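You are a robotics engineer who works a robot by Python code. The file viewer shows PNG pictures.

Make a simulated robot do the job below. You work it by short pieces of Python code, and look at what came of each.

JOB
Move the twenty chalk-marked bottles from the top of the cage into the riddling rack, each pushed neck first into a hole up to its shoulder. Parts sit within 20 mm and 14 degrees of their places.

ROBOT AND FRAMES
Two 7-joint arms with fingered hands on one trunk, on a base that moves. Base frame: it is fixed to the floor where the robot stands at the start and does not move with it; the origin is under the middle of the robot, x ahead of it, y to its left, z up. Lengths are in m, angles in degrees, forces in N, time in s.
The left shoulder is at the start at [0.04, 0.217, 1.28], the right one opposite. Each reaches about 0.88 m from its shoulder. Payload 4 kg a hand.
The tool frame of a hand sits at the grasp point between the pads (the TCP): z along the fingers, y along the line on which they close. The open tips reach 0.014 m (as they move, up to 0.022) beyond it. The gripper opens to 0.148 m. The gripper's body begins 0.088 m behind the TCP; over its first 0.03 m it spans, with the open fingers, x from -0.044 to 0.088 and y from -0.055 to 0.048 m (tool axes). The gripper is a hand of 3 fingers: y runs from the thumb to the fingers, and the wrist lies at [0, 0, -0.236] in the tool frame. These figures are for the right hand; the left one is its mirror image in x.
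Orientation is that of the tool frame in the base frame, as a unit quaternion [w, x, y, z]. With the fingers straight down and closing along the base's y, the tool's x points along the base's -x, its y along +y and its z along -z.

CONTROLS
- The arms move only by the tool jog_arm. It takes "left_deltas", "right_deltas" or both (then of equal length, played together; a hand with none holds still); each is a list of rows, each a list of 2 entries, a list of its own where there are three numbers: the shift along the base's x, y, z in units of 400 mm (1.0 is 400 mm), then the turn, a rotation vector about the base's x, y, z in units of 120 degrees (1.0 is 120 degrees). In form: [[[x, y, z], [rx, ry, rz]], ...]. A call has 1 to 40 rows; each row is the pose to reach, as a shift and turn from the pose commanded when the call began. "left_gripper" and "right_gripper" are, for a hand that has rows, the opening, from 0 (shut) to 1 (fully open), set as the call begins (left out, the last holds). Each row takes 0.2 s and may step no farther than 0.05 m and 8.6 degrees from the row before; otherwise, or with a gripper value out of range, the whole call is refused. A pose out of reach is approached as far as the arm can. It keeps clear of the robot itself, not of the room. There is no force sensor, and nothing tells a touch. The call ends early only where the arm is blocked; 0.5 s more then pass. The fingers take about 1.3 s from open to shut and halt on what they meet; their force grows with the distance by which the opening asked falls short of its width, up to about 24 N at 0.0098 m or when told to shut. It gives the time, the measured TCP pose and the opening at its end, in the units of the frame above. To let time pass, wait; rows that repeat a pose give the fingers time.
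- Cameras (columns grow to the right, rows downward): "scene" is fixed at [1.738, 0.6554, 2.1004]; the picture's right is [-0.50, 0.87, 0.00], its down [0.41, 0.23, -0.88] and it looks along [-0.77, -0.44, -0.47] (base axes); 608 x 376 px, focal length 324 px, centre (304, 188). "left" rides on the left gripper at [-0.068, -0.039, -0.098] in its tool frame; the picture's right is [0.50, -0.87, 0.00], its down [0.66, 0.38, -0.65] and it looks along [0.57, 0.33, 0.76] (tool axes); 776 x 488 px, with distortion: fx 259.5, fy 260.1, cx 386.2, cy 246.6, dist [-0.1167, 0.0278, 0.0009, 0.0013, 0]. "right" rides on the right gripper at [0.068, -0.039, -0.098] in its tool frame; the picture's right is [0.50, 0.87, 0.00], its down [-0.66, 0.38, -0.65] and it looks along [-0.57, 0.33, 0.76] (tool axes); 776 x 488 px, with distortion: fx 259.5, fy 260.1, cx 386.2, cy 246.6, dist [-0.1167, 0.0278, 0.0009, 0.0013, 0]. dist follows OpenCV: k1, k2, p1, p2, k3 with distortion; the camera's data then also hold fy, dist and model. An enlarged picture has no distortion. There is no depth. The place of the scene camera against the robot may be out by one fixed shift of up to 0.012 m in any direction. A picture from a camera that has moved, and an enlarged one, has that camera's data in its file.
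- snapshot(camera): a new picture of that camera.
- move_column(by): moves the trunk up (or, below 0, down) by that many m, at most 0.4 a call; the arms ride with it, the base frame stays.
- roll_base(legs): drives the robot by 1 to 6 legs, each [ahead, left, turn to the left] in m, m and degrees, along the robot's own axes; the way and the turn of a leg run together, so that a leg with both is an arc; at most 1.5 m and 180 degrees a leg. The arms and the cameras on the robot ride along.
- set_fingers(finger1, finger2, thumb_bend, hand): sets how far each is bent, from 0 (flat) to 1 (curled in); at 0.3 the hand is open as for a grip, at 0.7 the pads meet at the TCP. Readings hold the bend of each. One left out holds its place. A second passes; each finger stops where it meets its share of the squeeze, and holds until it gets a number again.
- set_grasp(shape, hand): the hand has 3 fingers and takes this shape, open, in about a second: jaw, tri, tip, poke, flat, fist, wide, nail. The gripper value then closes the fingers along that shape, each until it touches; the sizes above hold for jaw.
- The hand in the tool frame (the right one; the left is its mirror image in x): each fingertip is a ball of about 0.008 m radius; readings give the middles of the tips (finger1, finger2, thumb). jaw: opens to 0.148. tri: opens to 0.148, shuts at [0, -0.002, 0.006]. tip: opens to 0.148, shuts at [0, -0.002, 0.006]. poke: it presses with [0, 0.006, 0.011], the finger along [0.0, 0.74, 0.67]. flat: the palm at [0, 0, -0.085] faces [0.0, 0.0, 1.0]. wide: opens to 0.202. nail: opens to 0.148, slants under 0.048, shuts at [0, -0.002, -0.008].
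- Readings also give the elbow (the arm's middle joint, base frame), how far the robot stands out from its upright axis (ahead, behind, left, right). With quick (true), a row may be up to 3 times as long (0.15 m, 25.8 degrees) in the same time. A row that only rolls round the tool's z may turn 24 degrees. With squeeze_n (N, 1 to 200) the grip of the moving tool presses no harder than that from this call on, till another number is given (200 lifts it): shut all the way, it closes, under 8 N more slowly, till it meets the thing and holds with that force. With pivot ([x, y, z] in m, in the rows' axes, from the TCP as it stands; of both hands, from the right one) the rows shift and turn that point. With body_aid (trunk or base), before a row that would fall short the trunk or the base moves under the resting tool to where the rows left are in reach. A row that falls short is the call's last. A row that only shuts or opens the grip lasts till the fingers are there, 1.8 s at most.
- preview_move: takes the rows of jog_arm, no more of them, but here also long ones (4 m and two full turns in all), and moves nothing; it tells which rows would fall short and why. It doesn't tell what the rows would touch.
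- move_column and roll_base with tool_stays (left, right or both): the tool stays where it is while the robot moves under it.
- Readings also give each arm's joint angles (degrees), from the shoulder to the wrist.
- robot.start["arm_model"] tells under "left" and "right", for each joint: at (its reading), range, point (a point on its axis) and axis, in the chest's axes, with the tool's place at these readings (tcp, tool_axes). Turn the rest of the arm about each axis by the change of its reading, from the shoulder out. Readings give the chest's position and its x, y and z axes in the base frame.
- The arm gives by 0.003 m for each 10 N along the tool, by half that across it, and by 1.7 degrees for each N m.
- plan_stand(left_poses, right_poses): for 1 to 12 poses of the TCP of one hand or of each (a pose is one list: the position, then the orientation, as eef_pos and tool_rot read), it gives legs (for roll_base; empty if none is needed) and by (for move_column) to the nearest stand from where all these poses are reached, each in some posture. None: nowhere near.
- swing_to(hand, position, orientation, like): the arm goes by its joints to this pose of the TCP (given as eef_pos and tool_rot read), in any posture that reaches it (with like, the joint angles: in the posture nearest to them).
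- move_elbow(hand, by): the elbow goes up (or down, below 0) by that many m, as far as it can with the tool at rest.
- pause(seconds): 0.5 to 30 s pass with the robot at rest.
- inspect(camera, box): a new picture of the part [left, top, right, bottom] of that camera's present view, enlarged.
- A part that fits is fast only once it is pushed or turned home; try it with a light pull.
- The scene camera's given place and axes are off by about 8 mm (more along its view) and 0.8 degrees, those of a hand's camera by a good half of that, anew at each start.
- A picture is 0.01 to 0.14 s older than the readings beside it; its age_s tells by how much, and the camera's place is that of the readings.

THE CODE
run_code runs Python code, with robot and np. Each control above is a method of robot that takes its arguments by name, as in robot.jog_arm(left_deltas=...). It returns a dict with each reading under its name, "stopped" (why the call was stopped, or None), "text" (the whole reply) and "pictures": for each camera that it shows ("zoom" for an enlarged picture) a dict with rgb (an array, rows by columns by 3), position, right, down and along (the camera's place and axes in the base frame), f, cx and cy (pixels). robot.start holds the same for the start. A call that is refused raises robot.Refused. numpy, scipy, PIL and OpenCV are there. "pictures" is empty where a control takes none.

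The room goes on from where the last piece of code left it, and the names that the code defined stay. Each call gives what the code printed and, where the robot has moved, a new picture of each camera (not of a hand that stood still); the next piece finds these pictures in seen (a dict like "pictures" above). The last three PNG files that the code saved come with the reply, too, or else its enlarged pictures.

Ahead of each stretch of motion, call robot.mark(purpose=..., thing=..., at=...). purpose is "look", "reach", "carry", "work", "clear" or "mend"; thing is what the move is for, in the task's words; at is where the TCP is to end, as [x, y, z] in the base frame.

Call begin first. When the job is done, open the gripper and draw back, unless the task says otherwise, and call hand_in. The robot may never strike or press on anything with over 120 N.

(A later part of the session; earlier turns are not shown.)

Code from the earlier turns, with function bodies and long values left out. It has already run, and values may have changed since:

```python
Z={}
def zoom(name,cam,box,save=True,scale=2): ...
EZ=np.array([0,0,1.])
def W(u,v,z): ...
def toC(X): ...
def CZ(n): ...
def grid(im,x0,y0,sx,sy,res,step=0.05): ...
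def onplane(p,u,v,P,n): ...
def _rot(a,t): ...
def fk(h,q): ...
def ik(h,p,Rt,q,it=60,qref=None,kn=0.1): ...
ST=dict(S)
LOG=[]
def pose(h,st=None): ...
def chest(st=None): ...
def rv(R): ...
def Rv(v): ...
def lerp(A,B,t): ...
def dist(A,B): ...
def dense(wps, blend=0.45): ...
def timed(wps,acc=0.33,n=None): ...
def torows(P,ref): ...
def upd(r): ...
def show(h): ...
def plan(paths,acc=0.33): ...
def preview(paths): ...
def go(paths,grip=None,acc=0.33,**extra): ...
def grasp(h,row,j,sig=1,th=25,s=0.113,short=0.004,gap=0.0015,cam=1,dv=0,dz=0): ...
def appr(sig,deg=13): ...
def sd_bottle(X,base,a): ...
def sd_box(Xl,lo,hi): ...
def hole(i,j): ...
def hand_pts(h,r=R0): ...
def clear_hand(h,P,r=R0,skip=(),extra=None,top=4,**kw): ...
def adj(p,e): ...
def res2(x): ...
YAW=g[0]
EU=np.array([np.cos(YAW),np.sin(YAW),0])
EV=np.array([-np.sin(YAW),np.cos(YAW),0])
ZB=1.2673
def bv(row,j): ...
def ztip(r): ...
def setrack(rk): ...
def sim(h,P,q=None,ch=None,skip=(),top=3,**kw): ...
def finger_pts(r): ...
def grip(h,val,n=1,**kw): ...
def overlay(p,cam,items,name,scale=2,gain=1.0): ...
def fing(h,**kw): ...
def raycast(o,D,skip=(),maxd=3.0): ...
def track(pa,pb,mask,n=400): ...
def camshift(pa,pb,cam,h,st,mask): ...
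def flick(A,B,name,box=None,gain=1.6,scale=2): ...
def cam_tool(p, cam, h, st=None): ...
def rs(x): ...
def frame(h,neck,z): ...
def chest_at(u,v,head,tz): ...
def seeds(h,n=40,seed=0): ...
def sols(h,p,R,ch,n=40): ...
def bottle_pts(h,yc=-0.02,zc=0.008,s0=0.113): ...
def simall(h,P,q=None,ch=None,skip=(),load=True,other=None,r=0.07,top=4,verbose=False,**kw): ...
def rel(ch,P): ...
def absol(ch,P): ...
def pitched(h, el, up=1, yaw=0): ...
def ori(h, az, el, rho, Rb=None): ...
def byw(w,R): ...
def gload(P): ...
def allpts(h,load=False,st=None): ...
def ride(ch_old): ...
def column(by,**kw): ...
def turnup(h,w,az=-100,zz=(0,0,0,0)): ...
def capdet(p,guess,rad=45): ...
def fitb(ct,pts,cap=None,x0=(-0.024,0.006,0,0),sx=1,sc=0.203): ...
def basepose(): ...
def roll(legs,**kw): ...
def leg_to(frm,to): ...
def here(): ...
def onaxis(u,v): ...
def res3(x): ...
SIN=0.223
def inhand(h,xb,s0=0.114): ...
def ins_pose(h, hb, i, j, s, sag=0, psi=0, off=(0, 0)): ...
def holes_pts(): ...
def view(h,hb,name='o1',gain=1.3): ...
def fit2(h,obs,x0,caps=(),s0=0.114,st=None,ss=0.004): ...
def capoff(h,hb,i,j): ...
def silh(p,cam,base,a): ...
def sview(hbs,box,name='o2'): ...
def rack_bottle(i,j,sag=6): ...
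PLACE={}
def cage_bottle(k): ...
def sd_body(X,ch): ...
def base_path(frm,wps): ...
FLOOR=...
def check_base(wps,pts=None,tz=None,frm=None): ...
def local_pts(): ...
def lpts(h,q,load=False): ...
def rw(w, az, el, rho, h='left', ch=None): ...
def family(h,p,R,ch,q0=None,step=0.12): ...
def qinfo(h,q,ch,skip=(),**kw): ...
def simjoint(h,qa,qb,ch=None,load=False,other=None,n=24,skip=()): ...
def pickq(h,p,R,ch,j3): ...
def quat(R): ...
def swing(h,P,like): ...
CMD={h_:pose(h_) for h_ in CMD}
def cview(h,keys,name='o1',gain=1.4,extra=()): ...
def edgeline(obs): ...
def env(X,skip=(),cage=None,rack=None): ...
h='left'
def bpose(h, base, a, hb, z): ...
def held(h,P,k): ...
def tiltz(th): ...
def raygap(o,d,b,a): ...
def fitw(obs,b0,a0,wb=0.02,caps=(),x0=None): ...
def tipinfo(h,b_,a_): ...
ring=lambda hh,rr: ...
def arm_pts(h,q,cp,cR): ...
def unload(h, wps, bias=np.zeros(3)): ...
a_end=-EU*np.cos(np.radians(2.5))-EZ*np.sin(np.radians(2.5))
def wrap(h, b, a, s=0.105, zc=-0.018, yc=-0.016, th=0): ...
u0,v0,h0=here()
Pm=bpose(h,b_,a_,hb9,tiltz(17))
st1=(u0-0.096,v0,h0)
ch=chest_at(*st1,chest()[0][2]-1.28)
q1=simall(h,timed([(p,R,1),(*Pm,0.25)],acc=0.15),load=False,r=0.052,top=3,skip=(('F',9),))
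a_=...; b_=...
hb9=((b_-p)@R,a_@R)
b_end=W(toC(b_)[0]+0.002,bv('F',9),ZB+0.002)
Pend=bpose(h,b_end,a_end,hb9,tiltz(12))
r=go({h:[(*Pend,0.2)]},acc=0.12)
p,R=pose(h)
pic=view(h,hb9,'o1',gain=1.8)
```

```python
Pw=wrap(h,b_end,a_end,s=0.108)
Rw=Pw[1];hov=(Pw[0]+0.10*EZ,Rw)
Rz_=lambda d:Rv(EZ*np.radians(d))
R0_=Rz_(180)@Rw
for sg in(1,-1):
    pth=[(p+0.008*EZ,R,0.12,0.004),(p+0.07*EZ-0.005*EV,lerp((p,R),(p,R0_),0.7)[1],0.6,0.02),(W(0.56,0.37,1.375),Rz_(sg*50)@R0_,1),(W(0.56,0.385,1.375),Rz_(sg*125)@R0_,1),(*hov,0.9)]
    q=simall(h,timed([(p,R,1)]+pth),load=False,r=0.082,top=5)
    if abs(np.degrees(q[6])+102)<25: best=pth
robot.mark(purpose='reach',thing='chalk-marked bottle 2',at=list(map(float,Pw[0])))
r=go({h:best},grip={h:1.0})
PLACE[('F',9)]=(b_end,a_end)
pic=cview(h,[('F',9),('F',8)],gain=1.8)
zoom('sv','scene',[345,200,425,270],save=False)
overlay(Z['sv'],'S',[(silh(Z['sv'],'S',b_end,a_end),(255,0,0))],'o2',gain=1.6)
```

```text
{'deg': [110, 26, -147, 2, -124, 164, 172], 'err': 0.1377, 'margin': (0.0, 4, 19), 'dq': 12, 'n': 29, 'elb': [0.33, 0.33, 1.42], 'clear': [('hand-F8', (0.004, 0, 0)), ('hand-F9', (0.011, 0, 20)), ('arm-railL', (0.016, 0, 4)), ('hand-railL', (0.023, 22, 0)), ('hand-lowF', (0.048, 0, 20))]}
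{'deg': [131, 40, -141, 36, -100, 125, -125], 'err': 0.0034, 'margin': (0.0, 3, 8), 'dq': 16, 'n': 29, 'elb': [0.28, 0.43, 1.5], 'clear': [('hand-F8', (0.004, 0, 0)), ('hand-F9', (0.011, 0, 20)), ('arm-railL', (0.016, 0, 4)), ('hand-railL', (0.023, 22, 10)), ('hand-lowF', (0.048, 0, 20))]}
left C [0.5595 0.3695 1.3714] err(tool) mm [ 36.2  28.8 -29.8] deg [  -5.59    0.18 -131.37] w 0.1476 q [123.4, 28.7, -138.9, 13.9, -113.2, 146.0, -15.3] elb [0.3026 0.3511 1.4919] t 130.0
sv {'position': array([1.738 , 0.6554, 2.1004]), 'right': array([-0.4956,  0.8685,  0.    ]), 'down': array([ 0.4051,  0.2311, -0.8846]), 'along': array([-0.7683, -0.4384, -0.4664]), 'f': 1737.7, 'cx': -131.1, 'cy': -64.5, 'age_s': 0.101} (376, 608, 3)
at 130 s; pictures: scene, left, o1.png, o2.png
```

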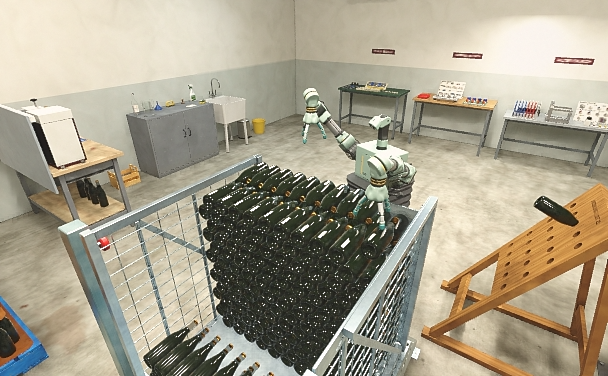

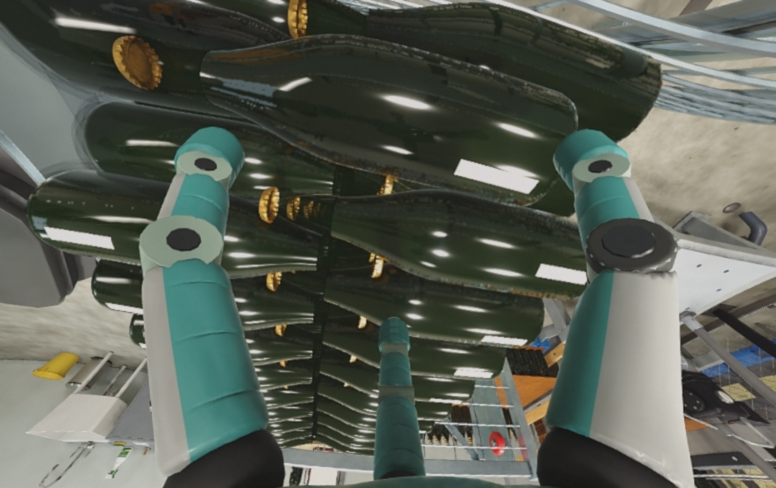

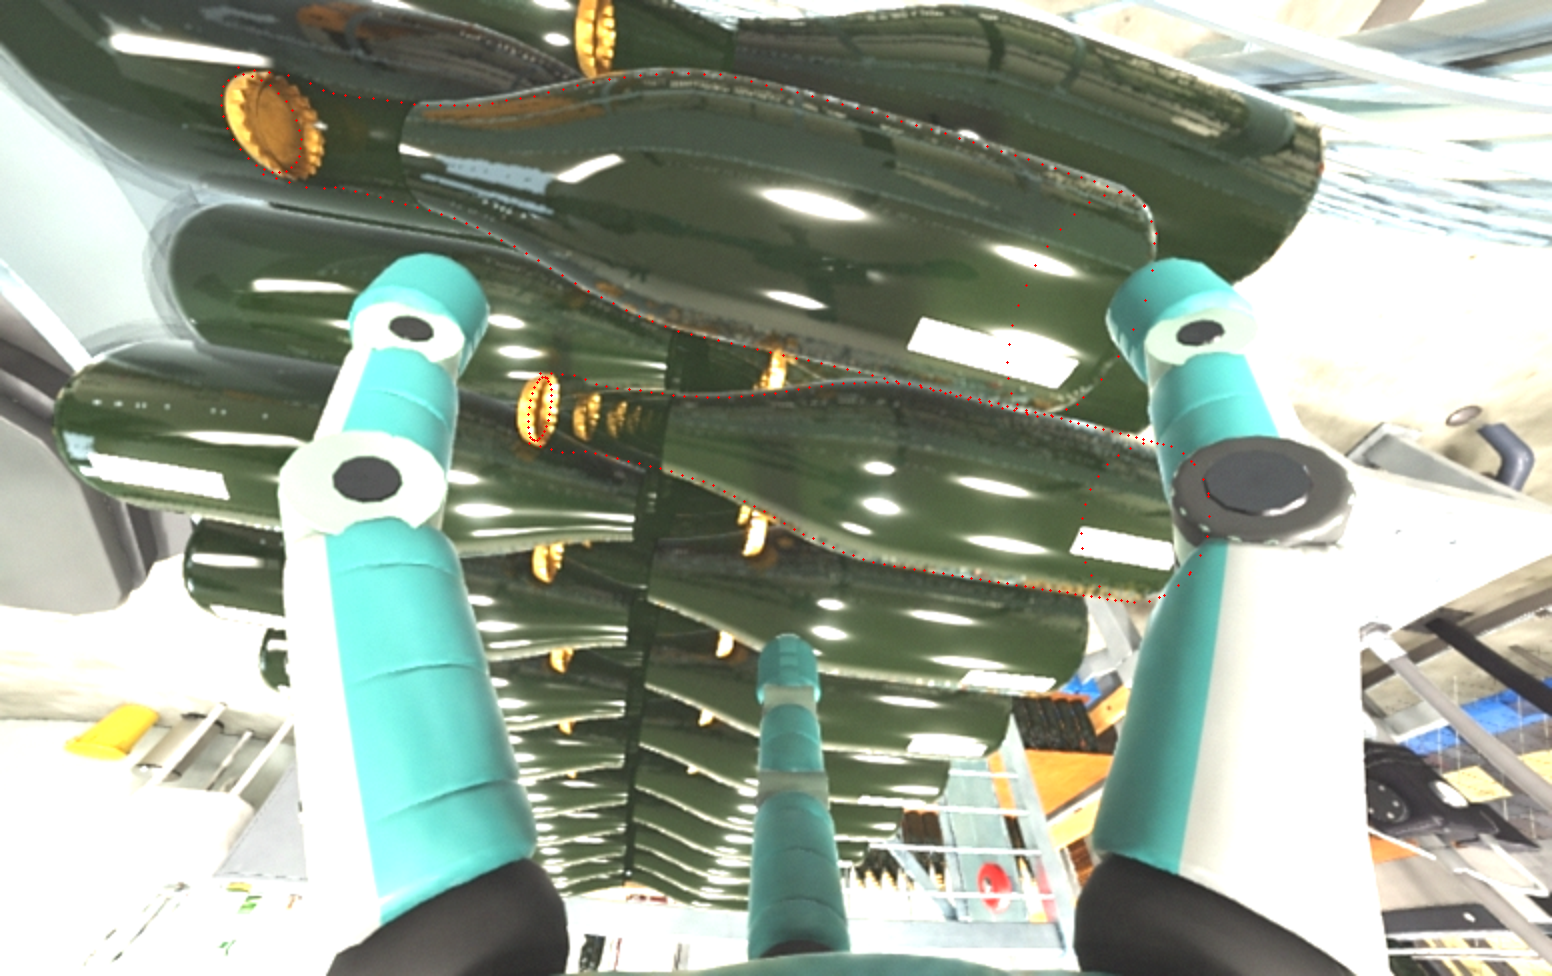

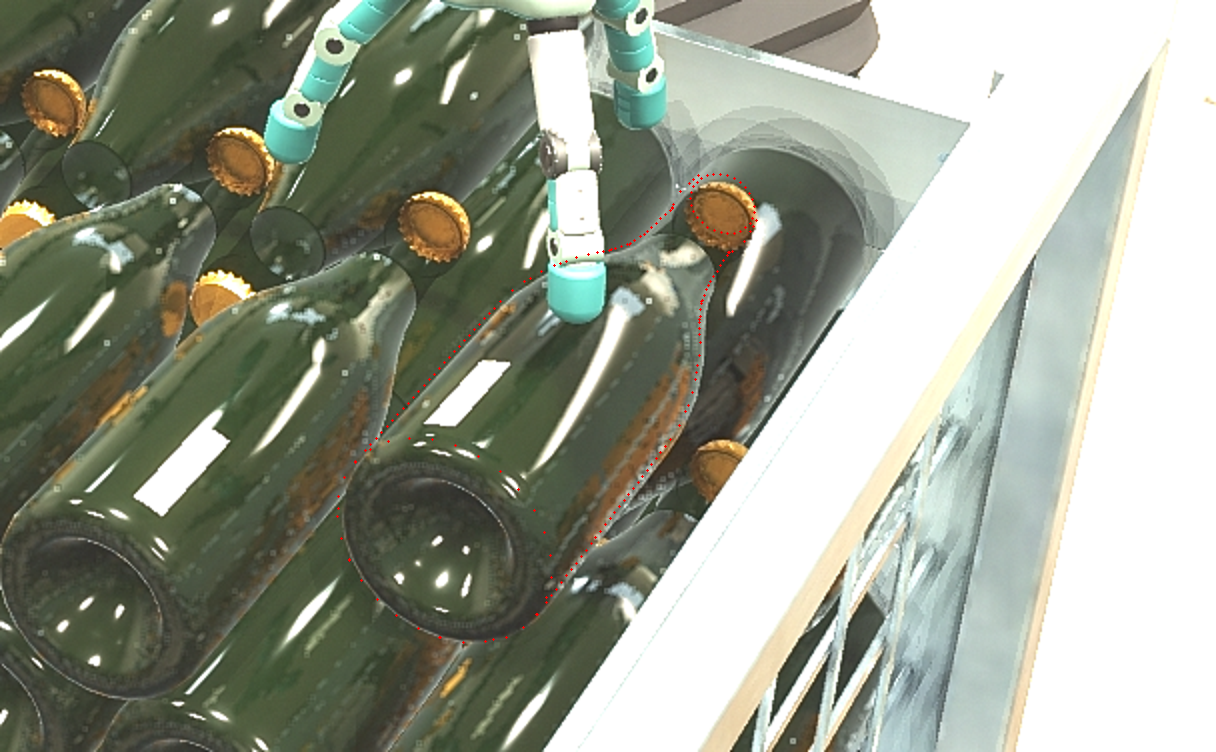

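```python
print(r['text'][-900:])
def resync(*hs):
    for h_ in hs or CMD: CMD[h_]=pose(h_)
p,R=pose(h)
b_,a_=fitw([(pic,'L',np.array([(430,104),(560,85),(700,69),(900,118),(1090,180),(1157,235),(430,210),(570,278),(700,335),(860,372),(1020,408)])/2)],b_end,a_end,caps=[(pic,'L',(274/2,124/2)),(Z['sv'],'S',(723/2,215/2))])
PLACE[('F',9)]=(b_,a_)
for s_ in(0.10,0.108,0.115):
  for zc in(-0.012,-0.018,-0.024):
    Pw=wrap(h,b_,a_,s=s_,zc=zc,yc=-0.018);print(s_,zc,clear_hand(h,[Pw],r=0.076,top=5))
```

```text
.7, -138.9, 13.9, -113.2, 146.0, -15.3]
left_elbow: [0.3256, 0.3298, 1.4919]
left hand out of reach, approached as far as the arm can: row 11 (row 11: the arm is stretched; short by 0.004 m and 8.0 degrees)
right_eef_pos: [0.1138, -0.2416, 1.4867]
right_tool_rot: [-0.001, 0.227, 0.974, 0.0]
right_gripper_width: 0.1481
right_shape: jaw
right_bend: [0.3, 0.3, 0.3]
right_fingertips: [[0.071, 0.041, 0.0059], [-0.0706, 0.0412, 0.0062], [-0.0001, -0.0816, 0.0059]]
right_joint angles: [148.6, 36.0, -106.8, 84.1, -106.3, 149.8, 79.0]
right_elbow: [-0.1233, -0.3214, 1.5912]
left joints allow a turn about the tool's z of: [160.0, -190.0]
trunk travel left (down, up): [-0.504, 0.002]
robot x, y, heading: [-0.1326, 0.1338, -26.3]
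stands out: [0.616, 0.276, 0.581, 0.484]
chest position: [-0.128, 0.1357, 1.3311]
chest axes: [[0.8971, -0.4418, -0.0041], [0.4418, 0.8971, -0.0006], [0.004, -0.0013, 1.0]]
base [0.665  0.4015 1.2717] s=.11 [0.5552 0.4012 1.2641] axis [-0.998 -0.002 -0.069] res [-0.4  0.2  0.4 -0.1 -0.9  0.3  1.3 -0.1  0.5  0.2 -1.7  0.1  0.3  0.2 -0.2  0.3 -0.5 -0.3]
0.1 -0.012 [('F8', (0.0015, 0, 21)), ('F9', (0.0025, 0, 12)), ('lowF', (0.0075, 0, 10)), ('railL', (0.0361, 0, 10)), ('lowN', (0.0403, 0, 20))]
0.1 -0.018 [('F9', (0.0013, 0, 23)), ('lowF', (0.0016, 0, 10)), ('F8', (0.0022, 0, 22)), ('lowN', (0.0355, 0, 20)), ('railL', (0.0361, 0, 10))]
0.1 -0.024 [('lowF', (-0.0042, 0, 10)), ('F9', (-0.0002, 0, 26)), ('F8', (0.0031, 0, 22)), ('lowN', (0.0309, 0, 20)), ('stack', (0.0318, 0, 0))]
0.108 -0.012 [('F9', (0.0025, 0, 12)), ('F8', (0.0044, 0, 21)), ('lowF', (0.007, 0, 10)), ('railL', (0.0361, 0, 10)), ('lowN', (0.0391, 0, 20))]
0.108 -0.018 [('lowF', (0.0011, 0, 10)), ('F9', (0.0013, 0, 23)), ('F8', (0.005, 0, 22)), ('lowN', (0.0343, 0, 20)), ('railL', (0.0361, 0, 10))]
0.108 -0.024 [('lowF', (-0.0048, 0, 10)), ('F9', (-0.0002, 0, 26)), ('F8', (0.0059, 0, 22)), ('lowN', (0.0297, 0, 20)), ('stack', (0.0312, 0, 0))]
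0.115 -0.012 [('F9', (0.0025, 0, 12)), ('F8', (0.0066, 0, 21)), ('lowF', (0.0071, 0, 10)), ('railL', (0.0361, 0, 10)), ('lowN', (0.0389, 0, 20))]
0.115 -0.018 [('lowF', (0.0012, 0, 10)), ('F9', (0.0013, 0, 23)), ('F8', (0.0071, 0, 22)), ('lowN', (0.034, 0, 20)), ('railL', (0.0361, 0, 10))]
0.115 -0.024 [('lowF', (-0.0048, 0, 10)), ('F9', (-0.0002, 0, 26)), ('F8', (0.0081, 0, 22)), ('lowN', (0.0293, 0, 20)), ('stack', (0.0307, 0, 0))]
at 130 s; pictures: none, as the robot has not moved
```

```python
resync(h);p,R=pose(h)
Pw=wrap(h,b_,a_,s=0.107,zc=-0.018,yc=-0.018)
hov=(Pw[0]-0.075*Pw[1][:,2],Pw[1])
pth=[(W(0.548,0.39,1.345),lerp((p,R),hov,0.45)[1],1,0.03),(hov[0]+0.015*EZ,lerp((p,R),hov,0.92)[1],1,0.02),(*hov,0.6)]
def ok(h,P,**kw):
    # simulate, and refuse a path that the arm cannot follow
    global LASTSIM
    ch=kw.get('ch') or chest();cp,cR=ch;q=kw.get('q');q=np.radians(ST[h+'_joint angles']) if q is None else q;em=0
    qe=simall(h,P,**kw)
    for p_,R_ in P:
        q,e=ik(h,cR.T@(p_-cp),cR.T@R_,q);em=max(em,e)
    assert em<5e-4,'out of reach';return qe
q=ok(h,timed([(p,R,1)]+pth+[(*Pw,0.3)]),load=False,r=0.079,top=5)
r=go({h:pth},grip={h:0.96});print(ST[h+'_fingertips'])
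p,R=pose(h);print('off',np.round((Pw[0]-p)@R,4),np.degrees(rv(Pw[1]@R.T)))
pic=cview(h,[('F',9),('F',8)],gain=1.8)
```

```text
{'deg': [126, 53, -130, 58, -103, 108, -104], 'err': 0.0016, 'margin': (7.4, 3, 0), 'dq': 10, 'n': 24, 'elb': [0.27, 0.49, 1.46], 'clear': [('hand-F8', (-0.001, 21, 20)), ('hand-F9', (0.001, 23, 23)), ('hand-lowF', (0.002, 23, 10)), ('hand-railL', (0.014, 12, 10)), ('arm-railL', (0.026, 23, 4))]}
Traceback (most recent call last):
  File "code91", line 13, in <module>
    q=ok(h,timed([(p,R,1)]+pth+[(*Pw,0.3)]),load=False,r=0.079,top=5)
  File "code91", line 12, in ok
    assert em<5e-4,'out of reach';return qe
           ^^^^^^^
AssertionError: out of reach
at 130 s; pictures: none, as the robot has not moved
```

```python
Pw=wrap(h,b_,a_,s=0.109,zc=-0.018,yc=-0.019)
hov=(Pw[0]-0.075*Pw[1][:,2],Pw[1])
pth=[(W(0.545,0.38,1.35),lerp((p,R),hov,0.2)[1],1,0.03),(hov[0]+0.015*EZ,lerp((p,R),hov,0.92)[1],1,0.02),(*hov,0.6)]
q=simall(h,timed([(p,R,1)]+pth+[(*Pw,0.3)]),load=False,r=0.078,top=5,verbose=True)
_=preview({h:pth})
```

```text
0 [ 122.   28. -140.   11. -113.  147.  -19.] 0.0009
1 [ 125.   32. -136.   22. -112.  140.  -13.] 0.0001
2 [ 127.   35. -133.   31. -111.  136.  -12.] 0.0001
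3 [ 129.   38. -132.   38. -111.  133.  -14.] 0.0
4 [ 130.   40. -132.   41. -110.  131.  -19.] 0.0
5 [ 130.   40. -132.   42. -110.  130.  -26.] 0.0
6 [ 131.   41. -132.   43. -109.  129.  -33.] 0.0
7 [ 131.   41. -133.   44. -109.  128.  -40.] 0.0
8 [ 131.   42. -133.   44. -109.  127.  -47.] 0.0
9 [ 132.   42. -133.   45. -108.  126.  -55.] 0.0
10 [ 132.   43. -133.   45. -108.  125.  -62.] 0.0
11 [ 132.   43. -134.   46. -107.  125.  -70.] 0.0
12 [ 132.   44. -134.   46. -107.  124.  -77.] 0.0
13 [ 132.   44. -134.   46. -106.  123.  -85.] 0.0
14 [ 133.   45. -135.   46. -106.  122.  -93.] 0.0
15 [ 133.   45. -135.   46. -105.  122. -101.] 0.0
16 [ 133.   46. -135.   46. -105.  121. -107.] 0.0
17 [ 133.   46. -135.   48. -104.  120. -111.] 0.0
18 [ 132.   48. -134.   51. -104.  118. -112.] 0.0
19 [ 131.   49. -133.   53. -104.  115. -110.] 0.0
20 [ 130.   50. -132.   55. -104.  113. -108.] 0.0
21 [ 128.   51. -131.   56. -104.  111. -106.] 0.0
22 [ 127.   52. -131.   58. -103.  110. -105.] 0.0
23 [ 126.   53. -130.   58. -103.  108. -104.] 0.0
{'deg': [126, 53, -130, 58, -103, 108, -104], 'err': 0.0009, 'margin': (7.4, 3, 0), 'dq': 11, 'n': 24, 'elb': [0.27, 0.49, 1.46], 'clear': [('hand-F9', (0.0, 23, 23)), ('hand-F8', (0.002, 21, 20)), ('hand-lowF', (0.002, 23, 10)), ('hand-railL', (0.012, 12, 10)), ('arm-railL', (0.025, 23, 4))]}
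20 rows; every row is in reach
left fingertips at the last pose, as now bent (base frame): [[0.651, 0.42, 1.319], [0.509, 0.429, 1.309], [0.572, 0.301, 1.314]]
at 130 s; pictures: scene
```

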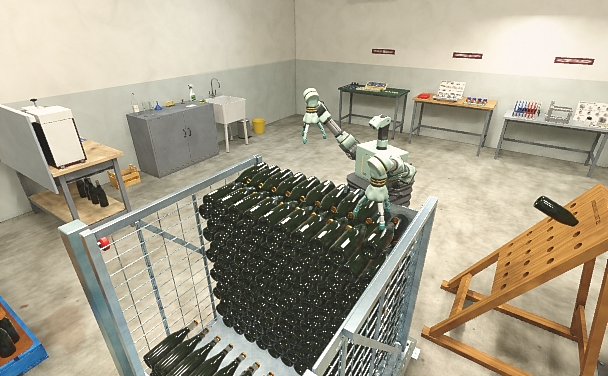

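```python
r=go({h:pth},grip={h:0.95});print(ST[h+'_fingertips'])
p,R=pose(h);print('off',np.round((Pw[0]-p)@R,4),np.degrees(rv(Pw[1]@R.T)))
pic=cview(h,[('F',9),('F',8)],gain=1.8)
```

```text
left C [0.5503 0.422  1.3196] err(tool) mm [2.  1.8 1.3] deg [-0.03 -0.28 -0.18] w 0.1392 q [131.5, 50.4, -127.0, 52.8, -111.7, 122.0, -113.2] elb [0.2625 0.484  1.4869] t 134.4
[[-0.0678, 0.0389, 0.0061], [0.0678, 0.0387, 0.006], [-0.0003, -0.0795, 0.0065]]
off [-0.0017 -0.0018  0.0737] [ 0.0007  0.277  -0.1866]
at 134 s; pictures: scene, left, o1.png
```

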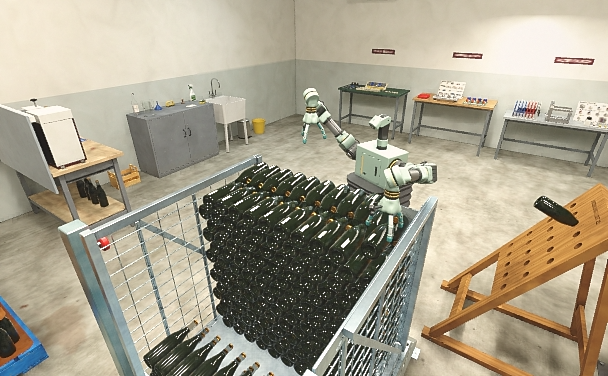

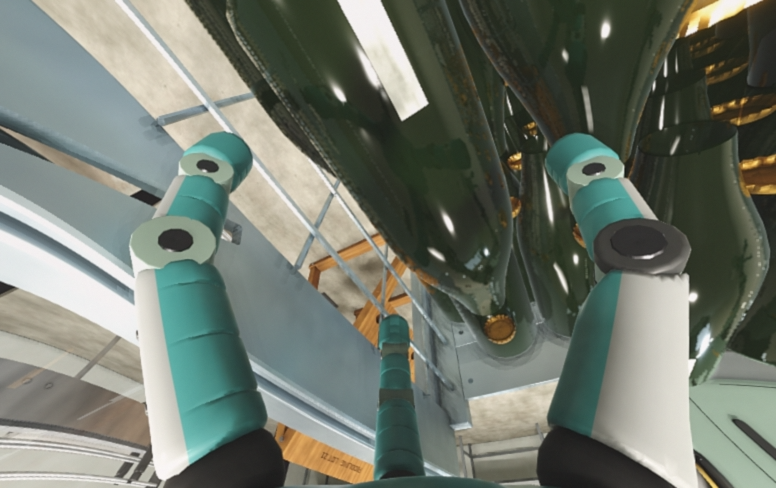

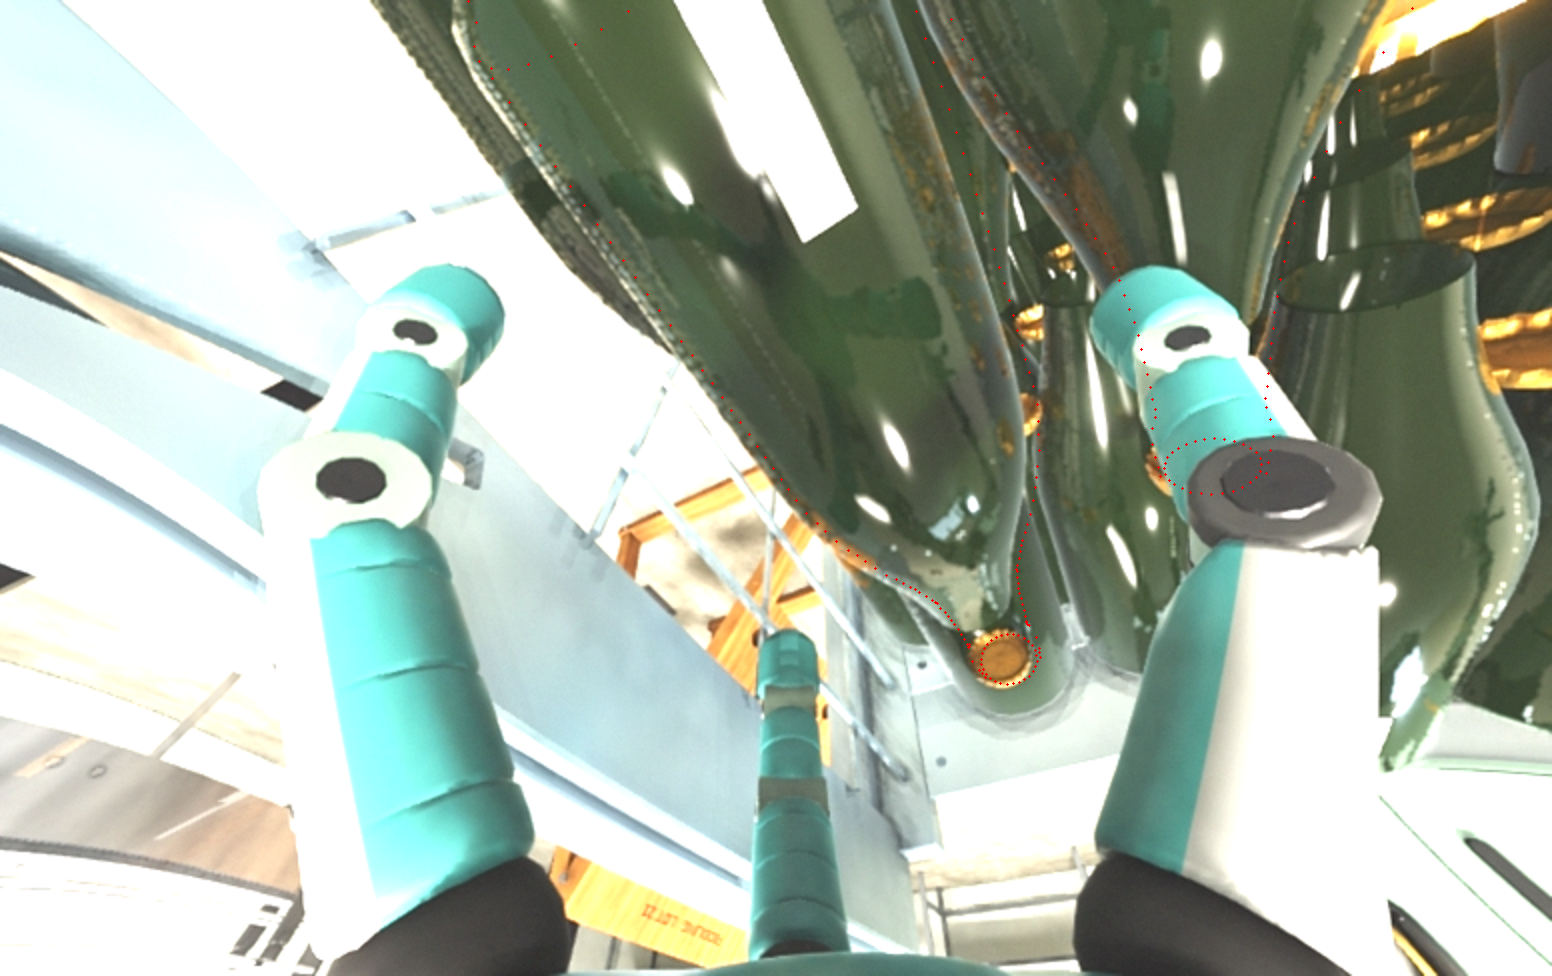

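```python
b2,a2=fitw([(pic,'L',np.array([(470,75),(560,195),(680,357),(800,513),(870,572),(893,0),(940,150),(990,300),(1020,400),(1024,470)])/2)],b_,a_,caps=[(pic,'L',(1002/2,658/2))],wb=0.001)
Pw=wrap(h,b2,a2,s=0.109,zc=-0.018,yc=-0.0185);print(np.round((Pw[0]-p)@R,4),np.degrees(rv(Pw[1]@R.T)))
Pw=(Pw[0],R)
r=go({h:[(Pw[0]-0.05*R[:,2],R,0.4,0.01),(*Pw,0.25)]},acc=0.2)
pic=robot.snapshot(camera=h)['pictures'][h]
r=grip(h,0.0)
p,R=pose(h);tipinfo(h,b2,a2)
zoom('sv','scene',[345,200,425,270])
```

```text
base [0.6651 0.4059 1.2691] s=.11 [0.5554 0.4052 1.262 ] axis [-0.998 -0.006 -0.065] res [ 0.3  0.1  0.  -1.   0.2  1.1 -0.2 -0.4 -0.5 -0.   0.  -0.   0.2  0.1]
[-0.0015  0.0017  0.0759] [0.0165 0.5422 0.0305]
left C [0.5564 0.4229 1.245 ] err(tool) mm [3.  0.9 0.2] deg [ 0.08 -0.28 -0.19] w 0.1392 q [123.8, 55.9, -122.5, 60.9, -110.6, 111.8, -103.3] elb [0.2691 0.5058 1.4464] t 136.4
left C [0.5553 0.421  1.246 ] err(tool) mm [ 4.  -1.  -0.8] deg [-0.14 -0.27 -0.18] w 0.0905 q [123.9, 55.8, -122.6, 61.0, -110.6, 111.8, -103.2] elb [0.2693 0.5076 1.4466] t 139.0
  tips [[-0.0352, 0.0264, 0.0048], [0.0312, 0.0265, 0.0037], [0.0001, -0.0653, 0.0067]] [0.51, 0.53, 0.4]
s 0.076 r 0.0468 dir [ 0.02  0.9  -0.43] [0.   0.9  0.44]
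s 0.142 r 0.0467 dir [ 0.02  0.91 -0.42] [0.   0.9  0.43]
s 0.111 r 0.0545 dir [ 0.03 -0.91 -0.42] [ 0.   -0.91  0.42]
sv {'position': array([1.738 , 0.6554, 2.1004]), 'right': array([-0.4956,  0.8685,  0.    ]), 'down': array([ 0.4051,  0.2311, -0.8846]), 'along': array([-0.7683, -0.4384, -0.4664]), 'f': 1737.7, 'cx': -131.1, 'cy': -64.5, 'age_s': 0.054} (376, 608, 3)
at 139 s; pictures: scene, left, sv.png
```

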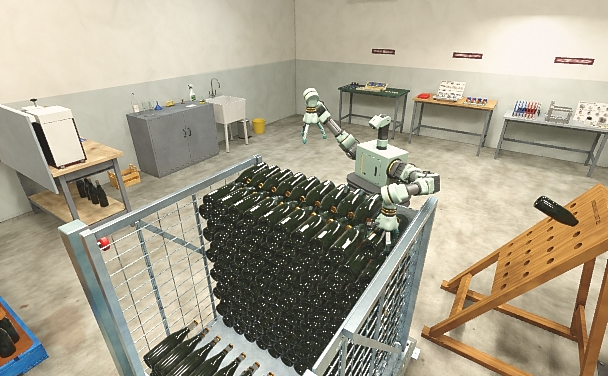

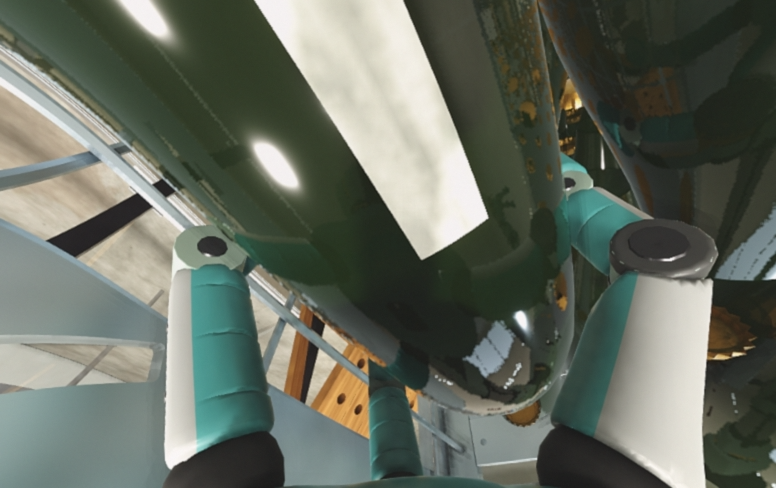

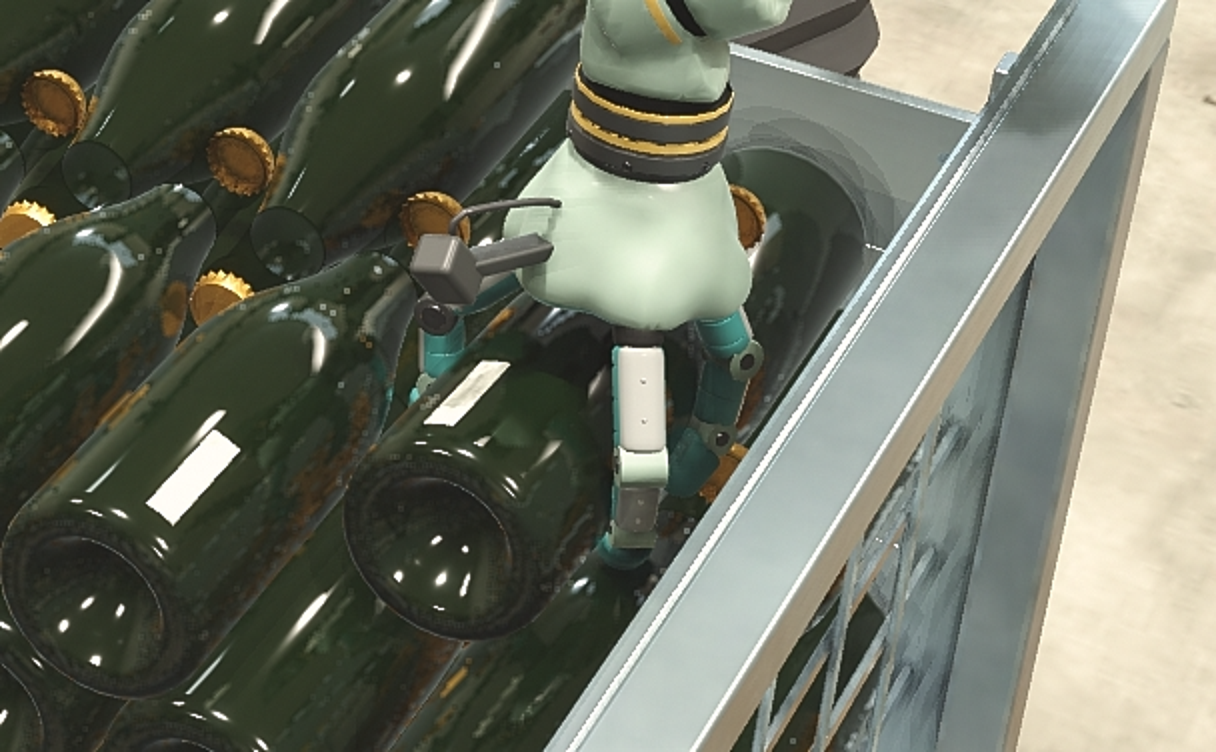

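```python
for i,l in enumerate(LOG[16:36],16):
    p_,R_=pose('left',l);ch_=chest(l);pl,Rl=rel(ch_,(p_,R_))
    print(i,l['clock'],np.round(l['left_joint angles']).astype(int).tolist(),'wrist',np.round(pl-0.236*Rl[:,2],2).tolist(),'z',np.round(Rl[:,2],2).tolist(),'x',np.round(Rl[:,0],2).tolist(),'chest',np.round(toC(ch_[0]),2).tolist(),round(np.degrees(np.arctan2(ch_[1][1,0],ch_[1][0,0])-YAW)))
print(FLOOR)
```

```text
16 33.8 [145, 65, -122, 101, -81, 112, 86] wrist [0.39, 0.41, 0.22] z [-0.03, -0.41, -0.91] x [1.0, -0.07, 0.0] chest [0.0, 0.0, 1.28] 4
17 35.2 [147, 63, -121, 98, -81, 116, 84] wrist [0.39, 0.42, 0.25] z [-0.02, -0.41, -0.91] x [1.0, -0.07, 0.01] chest [0.01, 0.0, 1.28] 4
18 47.2 [147, 63, -121, 98, -81, 117, 84] wrist [0.39, 0.41, 0.25] z [-0.03, -0.41, -0.91] x [1.0, -0.07, 0.0] chest [0.01, 0.0, 1.28] 4
19 48.8 [147, 63, -122, 98, -81, 117, 84] wrist [0.39, 0.41, 0.25] z [-0.03, -0.4, -0.91] x [1.0, -0.06, 0.0] chest [0.01, 0.0, 1.33] 4
20 56.9 [124, 59, -77, 93, 81, 39, 52] wrist [0.38, 0.39, 0.31] z [0.07, -0.38, 0.92] x [1.0, 0.04, -0.06] chest [0.01, 0.0, 1.33] 4
21 60.5 [124, 59, -77, 93, 82, 39, 50] wrist [0.38, 0.39, 0.31] z [0.08, -0.37, 0.93] x [1.0, 0.04, -0.07] chest [-0.44, -0.0, 1.33] 4
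22 65.2 [124, 60, -77, 93, 83, 39, 50] wrist [0.38, 0.39, 0.31] z [0.08, -0.37, 0.93] x [1.0, 0.04, -0.07] chest [-0.51, 0.22, 1.33] 91
23 67.4 [124, 60, -77, 93, 83, 39, 50] wrist [0.38, 0.39, 0.31] z [0.08, -0.37, 0.93] x [1.0, 0.04, -0.07] chest [-0.5, 0.38, 1.33] 90
24 72.0 [124, 60, -77, 94, 83, 40, 49] wrist [0.38, 0.39, 0.31] z [0.08, -0.37, 0.93] x [1.0, 0.04, -0.07] chest [-0.5, 0.37, 1.01] 90
25 75.9 [82, 18, -84, 102, 95, 99, -26] wrist [0.45, 0.03, -0.03] z [0.66, -0.0, 0.75] x [0.75, -0.06, -0.66] chest [-0.5, 0.37, 1.01] 90
26 78.7 [83, 16, -87, 92, 99, 94, -18] wrist [0.5, 0.03, -0.04] z [0.7, 0.0, 0.71] x [0.71, -0.01, -0.7] chest [-0.5, 0.37, 1.01] 90
27 81.1 [82, 11, -91, 72, 97, 87, 1] wrist [0.56, 0.03, -0.08] z [0.7, -0.02, 0.72] x [0.71, -0.03, -0.7] chest [-0.5, 0.37, 1.01] 90
28 83.2 [82, 10, -90, 72, 97, 88, -1] wrist [0.56, 0.03, -0.08] z [0.7, 0.0, 0.72] x [0.72, -0.01, -0.7] chest [-0.5, 0.37, 1.01] 90
29 85.5 [70, 18, -84, 114, 83, 106, -40] wrist [0.39, 0.03, -0.09] z [0.7, 0.0, 0.71] x [0.71, -0.01, -0.7] chest [-0.5, 0.37, 1.01] 90
30 90.1 [70, 18, -84, 114, 83, 106, -40] wrist [0.39, 0.03, -0.09] z [0.7, 0.0, 0.71] x [0.71, -0.01, -0.7] chest [-0.5, 0.37, 1.33] 90
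31 95.6 [143, 52, -132, 57, -87, 124, 72] wrist [0.46, 0.53, 0.29] z [0.15, -0.38, -0.91] x [0.93, 0.38, -0.01] chest [-0.5, 0.37, 1.33] 90
32 106.4 [143, 52, -132, 57, -87, 124, 72] wrist [0.46, 0.53, 0.29] z [0.15, -0.37, -0.92] x [0.92, 0.38, -0.01] chest [-0.14, 0.14, 1.33] -10
33 107.8 [146, 48, -126, 56, -94, 134, 72] wrist [0.44, 0.5, 0.34] z [0.15, -0.37, -0.92] x [0.93, 0.38, -0.01] chest [-0.14, 0.14, 1.33] -10
34 109.9 [146, 49, -126, 56, -94, 134, 73] wrist [0.44, 0.5, 0.34] z [0.15, -0.38, -0.91] x [0.93, 0.38, -0.0] chest [-0.04, 0.13, 1.33] -22
35 111.1 [149, 46, -135, 56, -85, 130, 72] wrist [0.44, 0.5, 0.34] z [0.15, -0.38, -0.91] x [0.93, 0.38, -0.01] chest [-0.04, 0.13, 1.33] -22
{'footR': ([-0.238, 0.562], [-0.16, 1.6]), 'footL': ([-0.835, 0.562], [-0.757, 1.6]), 'bar': ([-0.8, 0.69], [-0.2, 0.8]), 'outL': ([-0.075, 0.455], [1.4, 0.57]), 'outR': ([-0.075, -0.6], [1.4, -0.5])}
at 139 s; pictures: none, as the robot has not moved
```

```python
pic0=robot.snapshot(camera=h)['pictures'][h];hbF=((b2-p)@R,a2@R)
robot.mark(purpose='carry',thing='chalk-marked bottle 2',at=list(map(float,ins_pose(h,hbF,3,1,SIN)[0])))
r=go({h:[(p+0.045*EZ-0.008*EU+0.002*EV,R,0.3)]},acc=0.15);print(ST[h+'_fingertips'],ST[h+'_bend'])
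p,R=pose(h);pic=view(h,hbF,'o1',gain=1.8)
zoom('sv','scene',[345,190,425,260],save=False)
overlay(Z['sv'],'S',[(silh(Z['sv'],'S',p+R@hbF[0],R@hbF[1]),(255,0,0))],'o2',gain=1.6)
```

```text
left C [0.552  0.4266 1.2895] err(tool) mm [-0.6  2.6  1. ] deg [-0.35  0.31 -0.17] w 0.0817 q [129.5, 53.4, -125.6, 57.8, -111.9, 118.8, -108.8] elb [0.2624 0.4977 1.4701] t 141.1
[[-0.0306, 0.0228, 0.005], [0.0275, 0.0244, 0.0036], [-0.0001, -0.0677, 0.0037]] [0.53, 0.56, 0.42]
sv {'position': array([1.738 , 0.6554, 2.1004]), 'right': array([-0.4956,  0.8685,  0.    ]), 'down': array([ 0.4051,  0.2311, -0.8846]), 'along': array([-0.7683, -0.4384, -0.4664]), 'f': 1737.7, 'cx': -131.1, 'cy': -10.7, 'age_s': 0.069} (376, 608, 3)
at 141 s; pictures: scene, left, o1.png, o2.png
```

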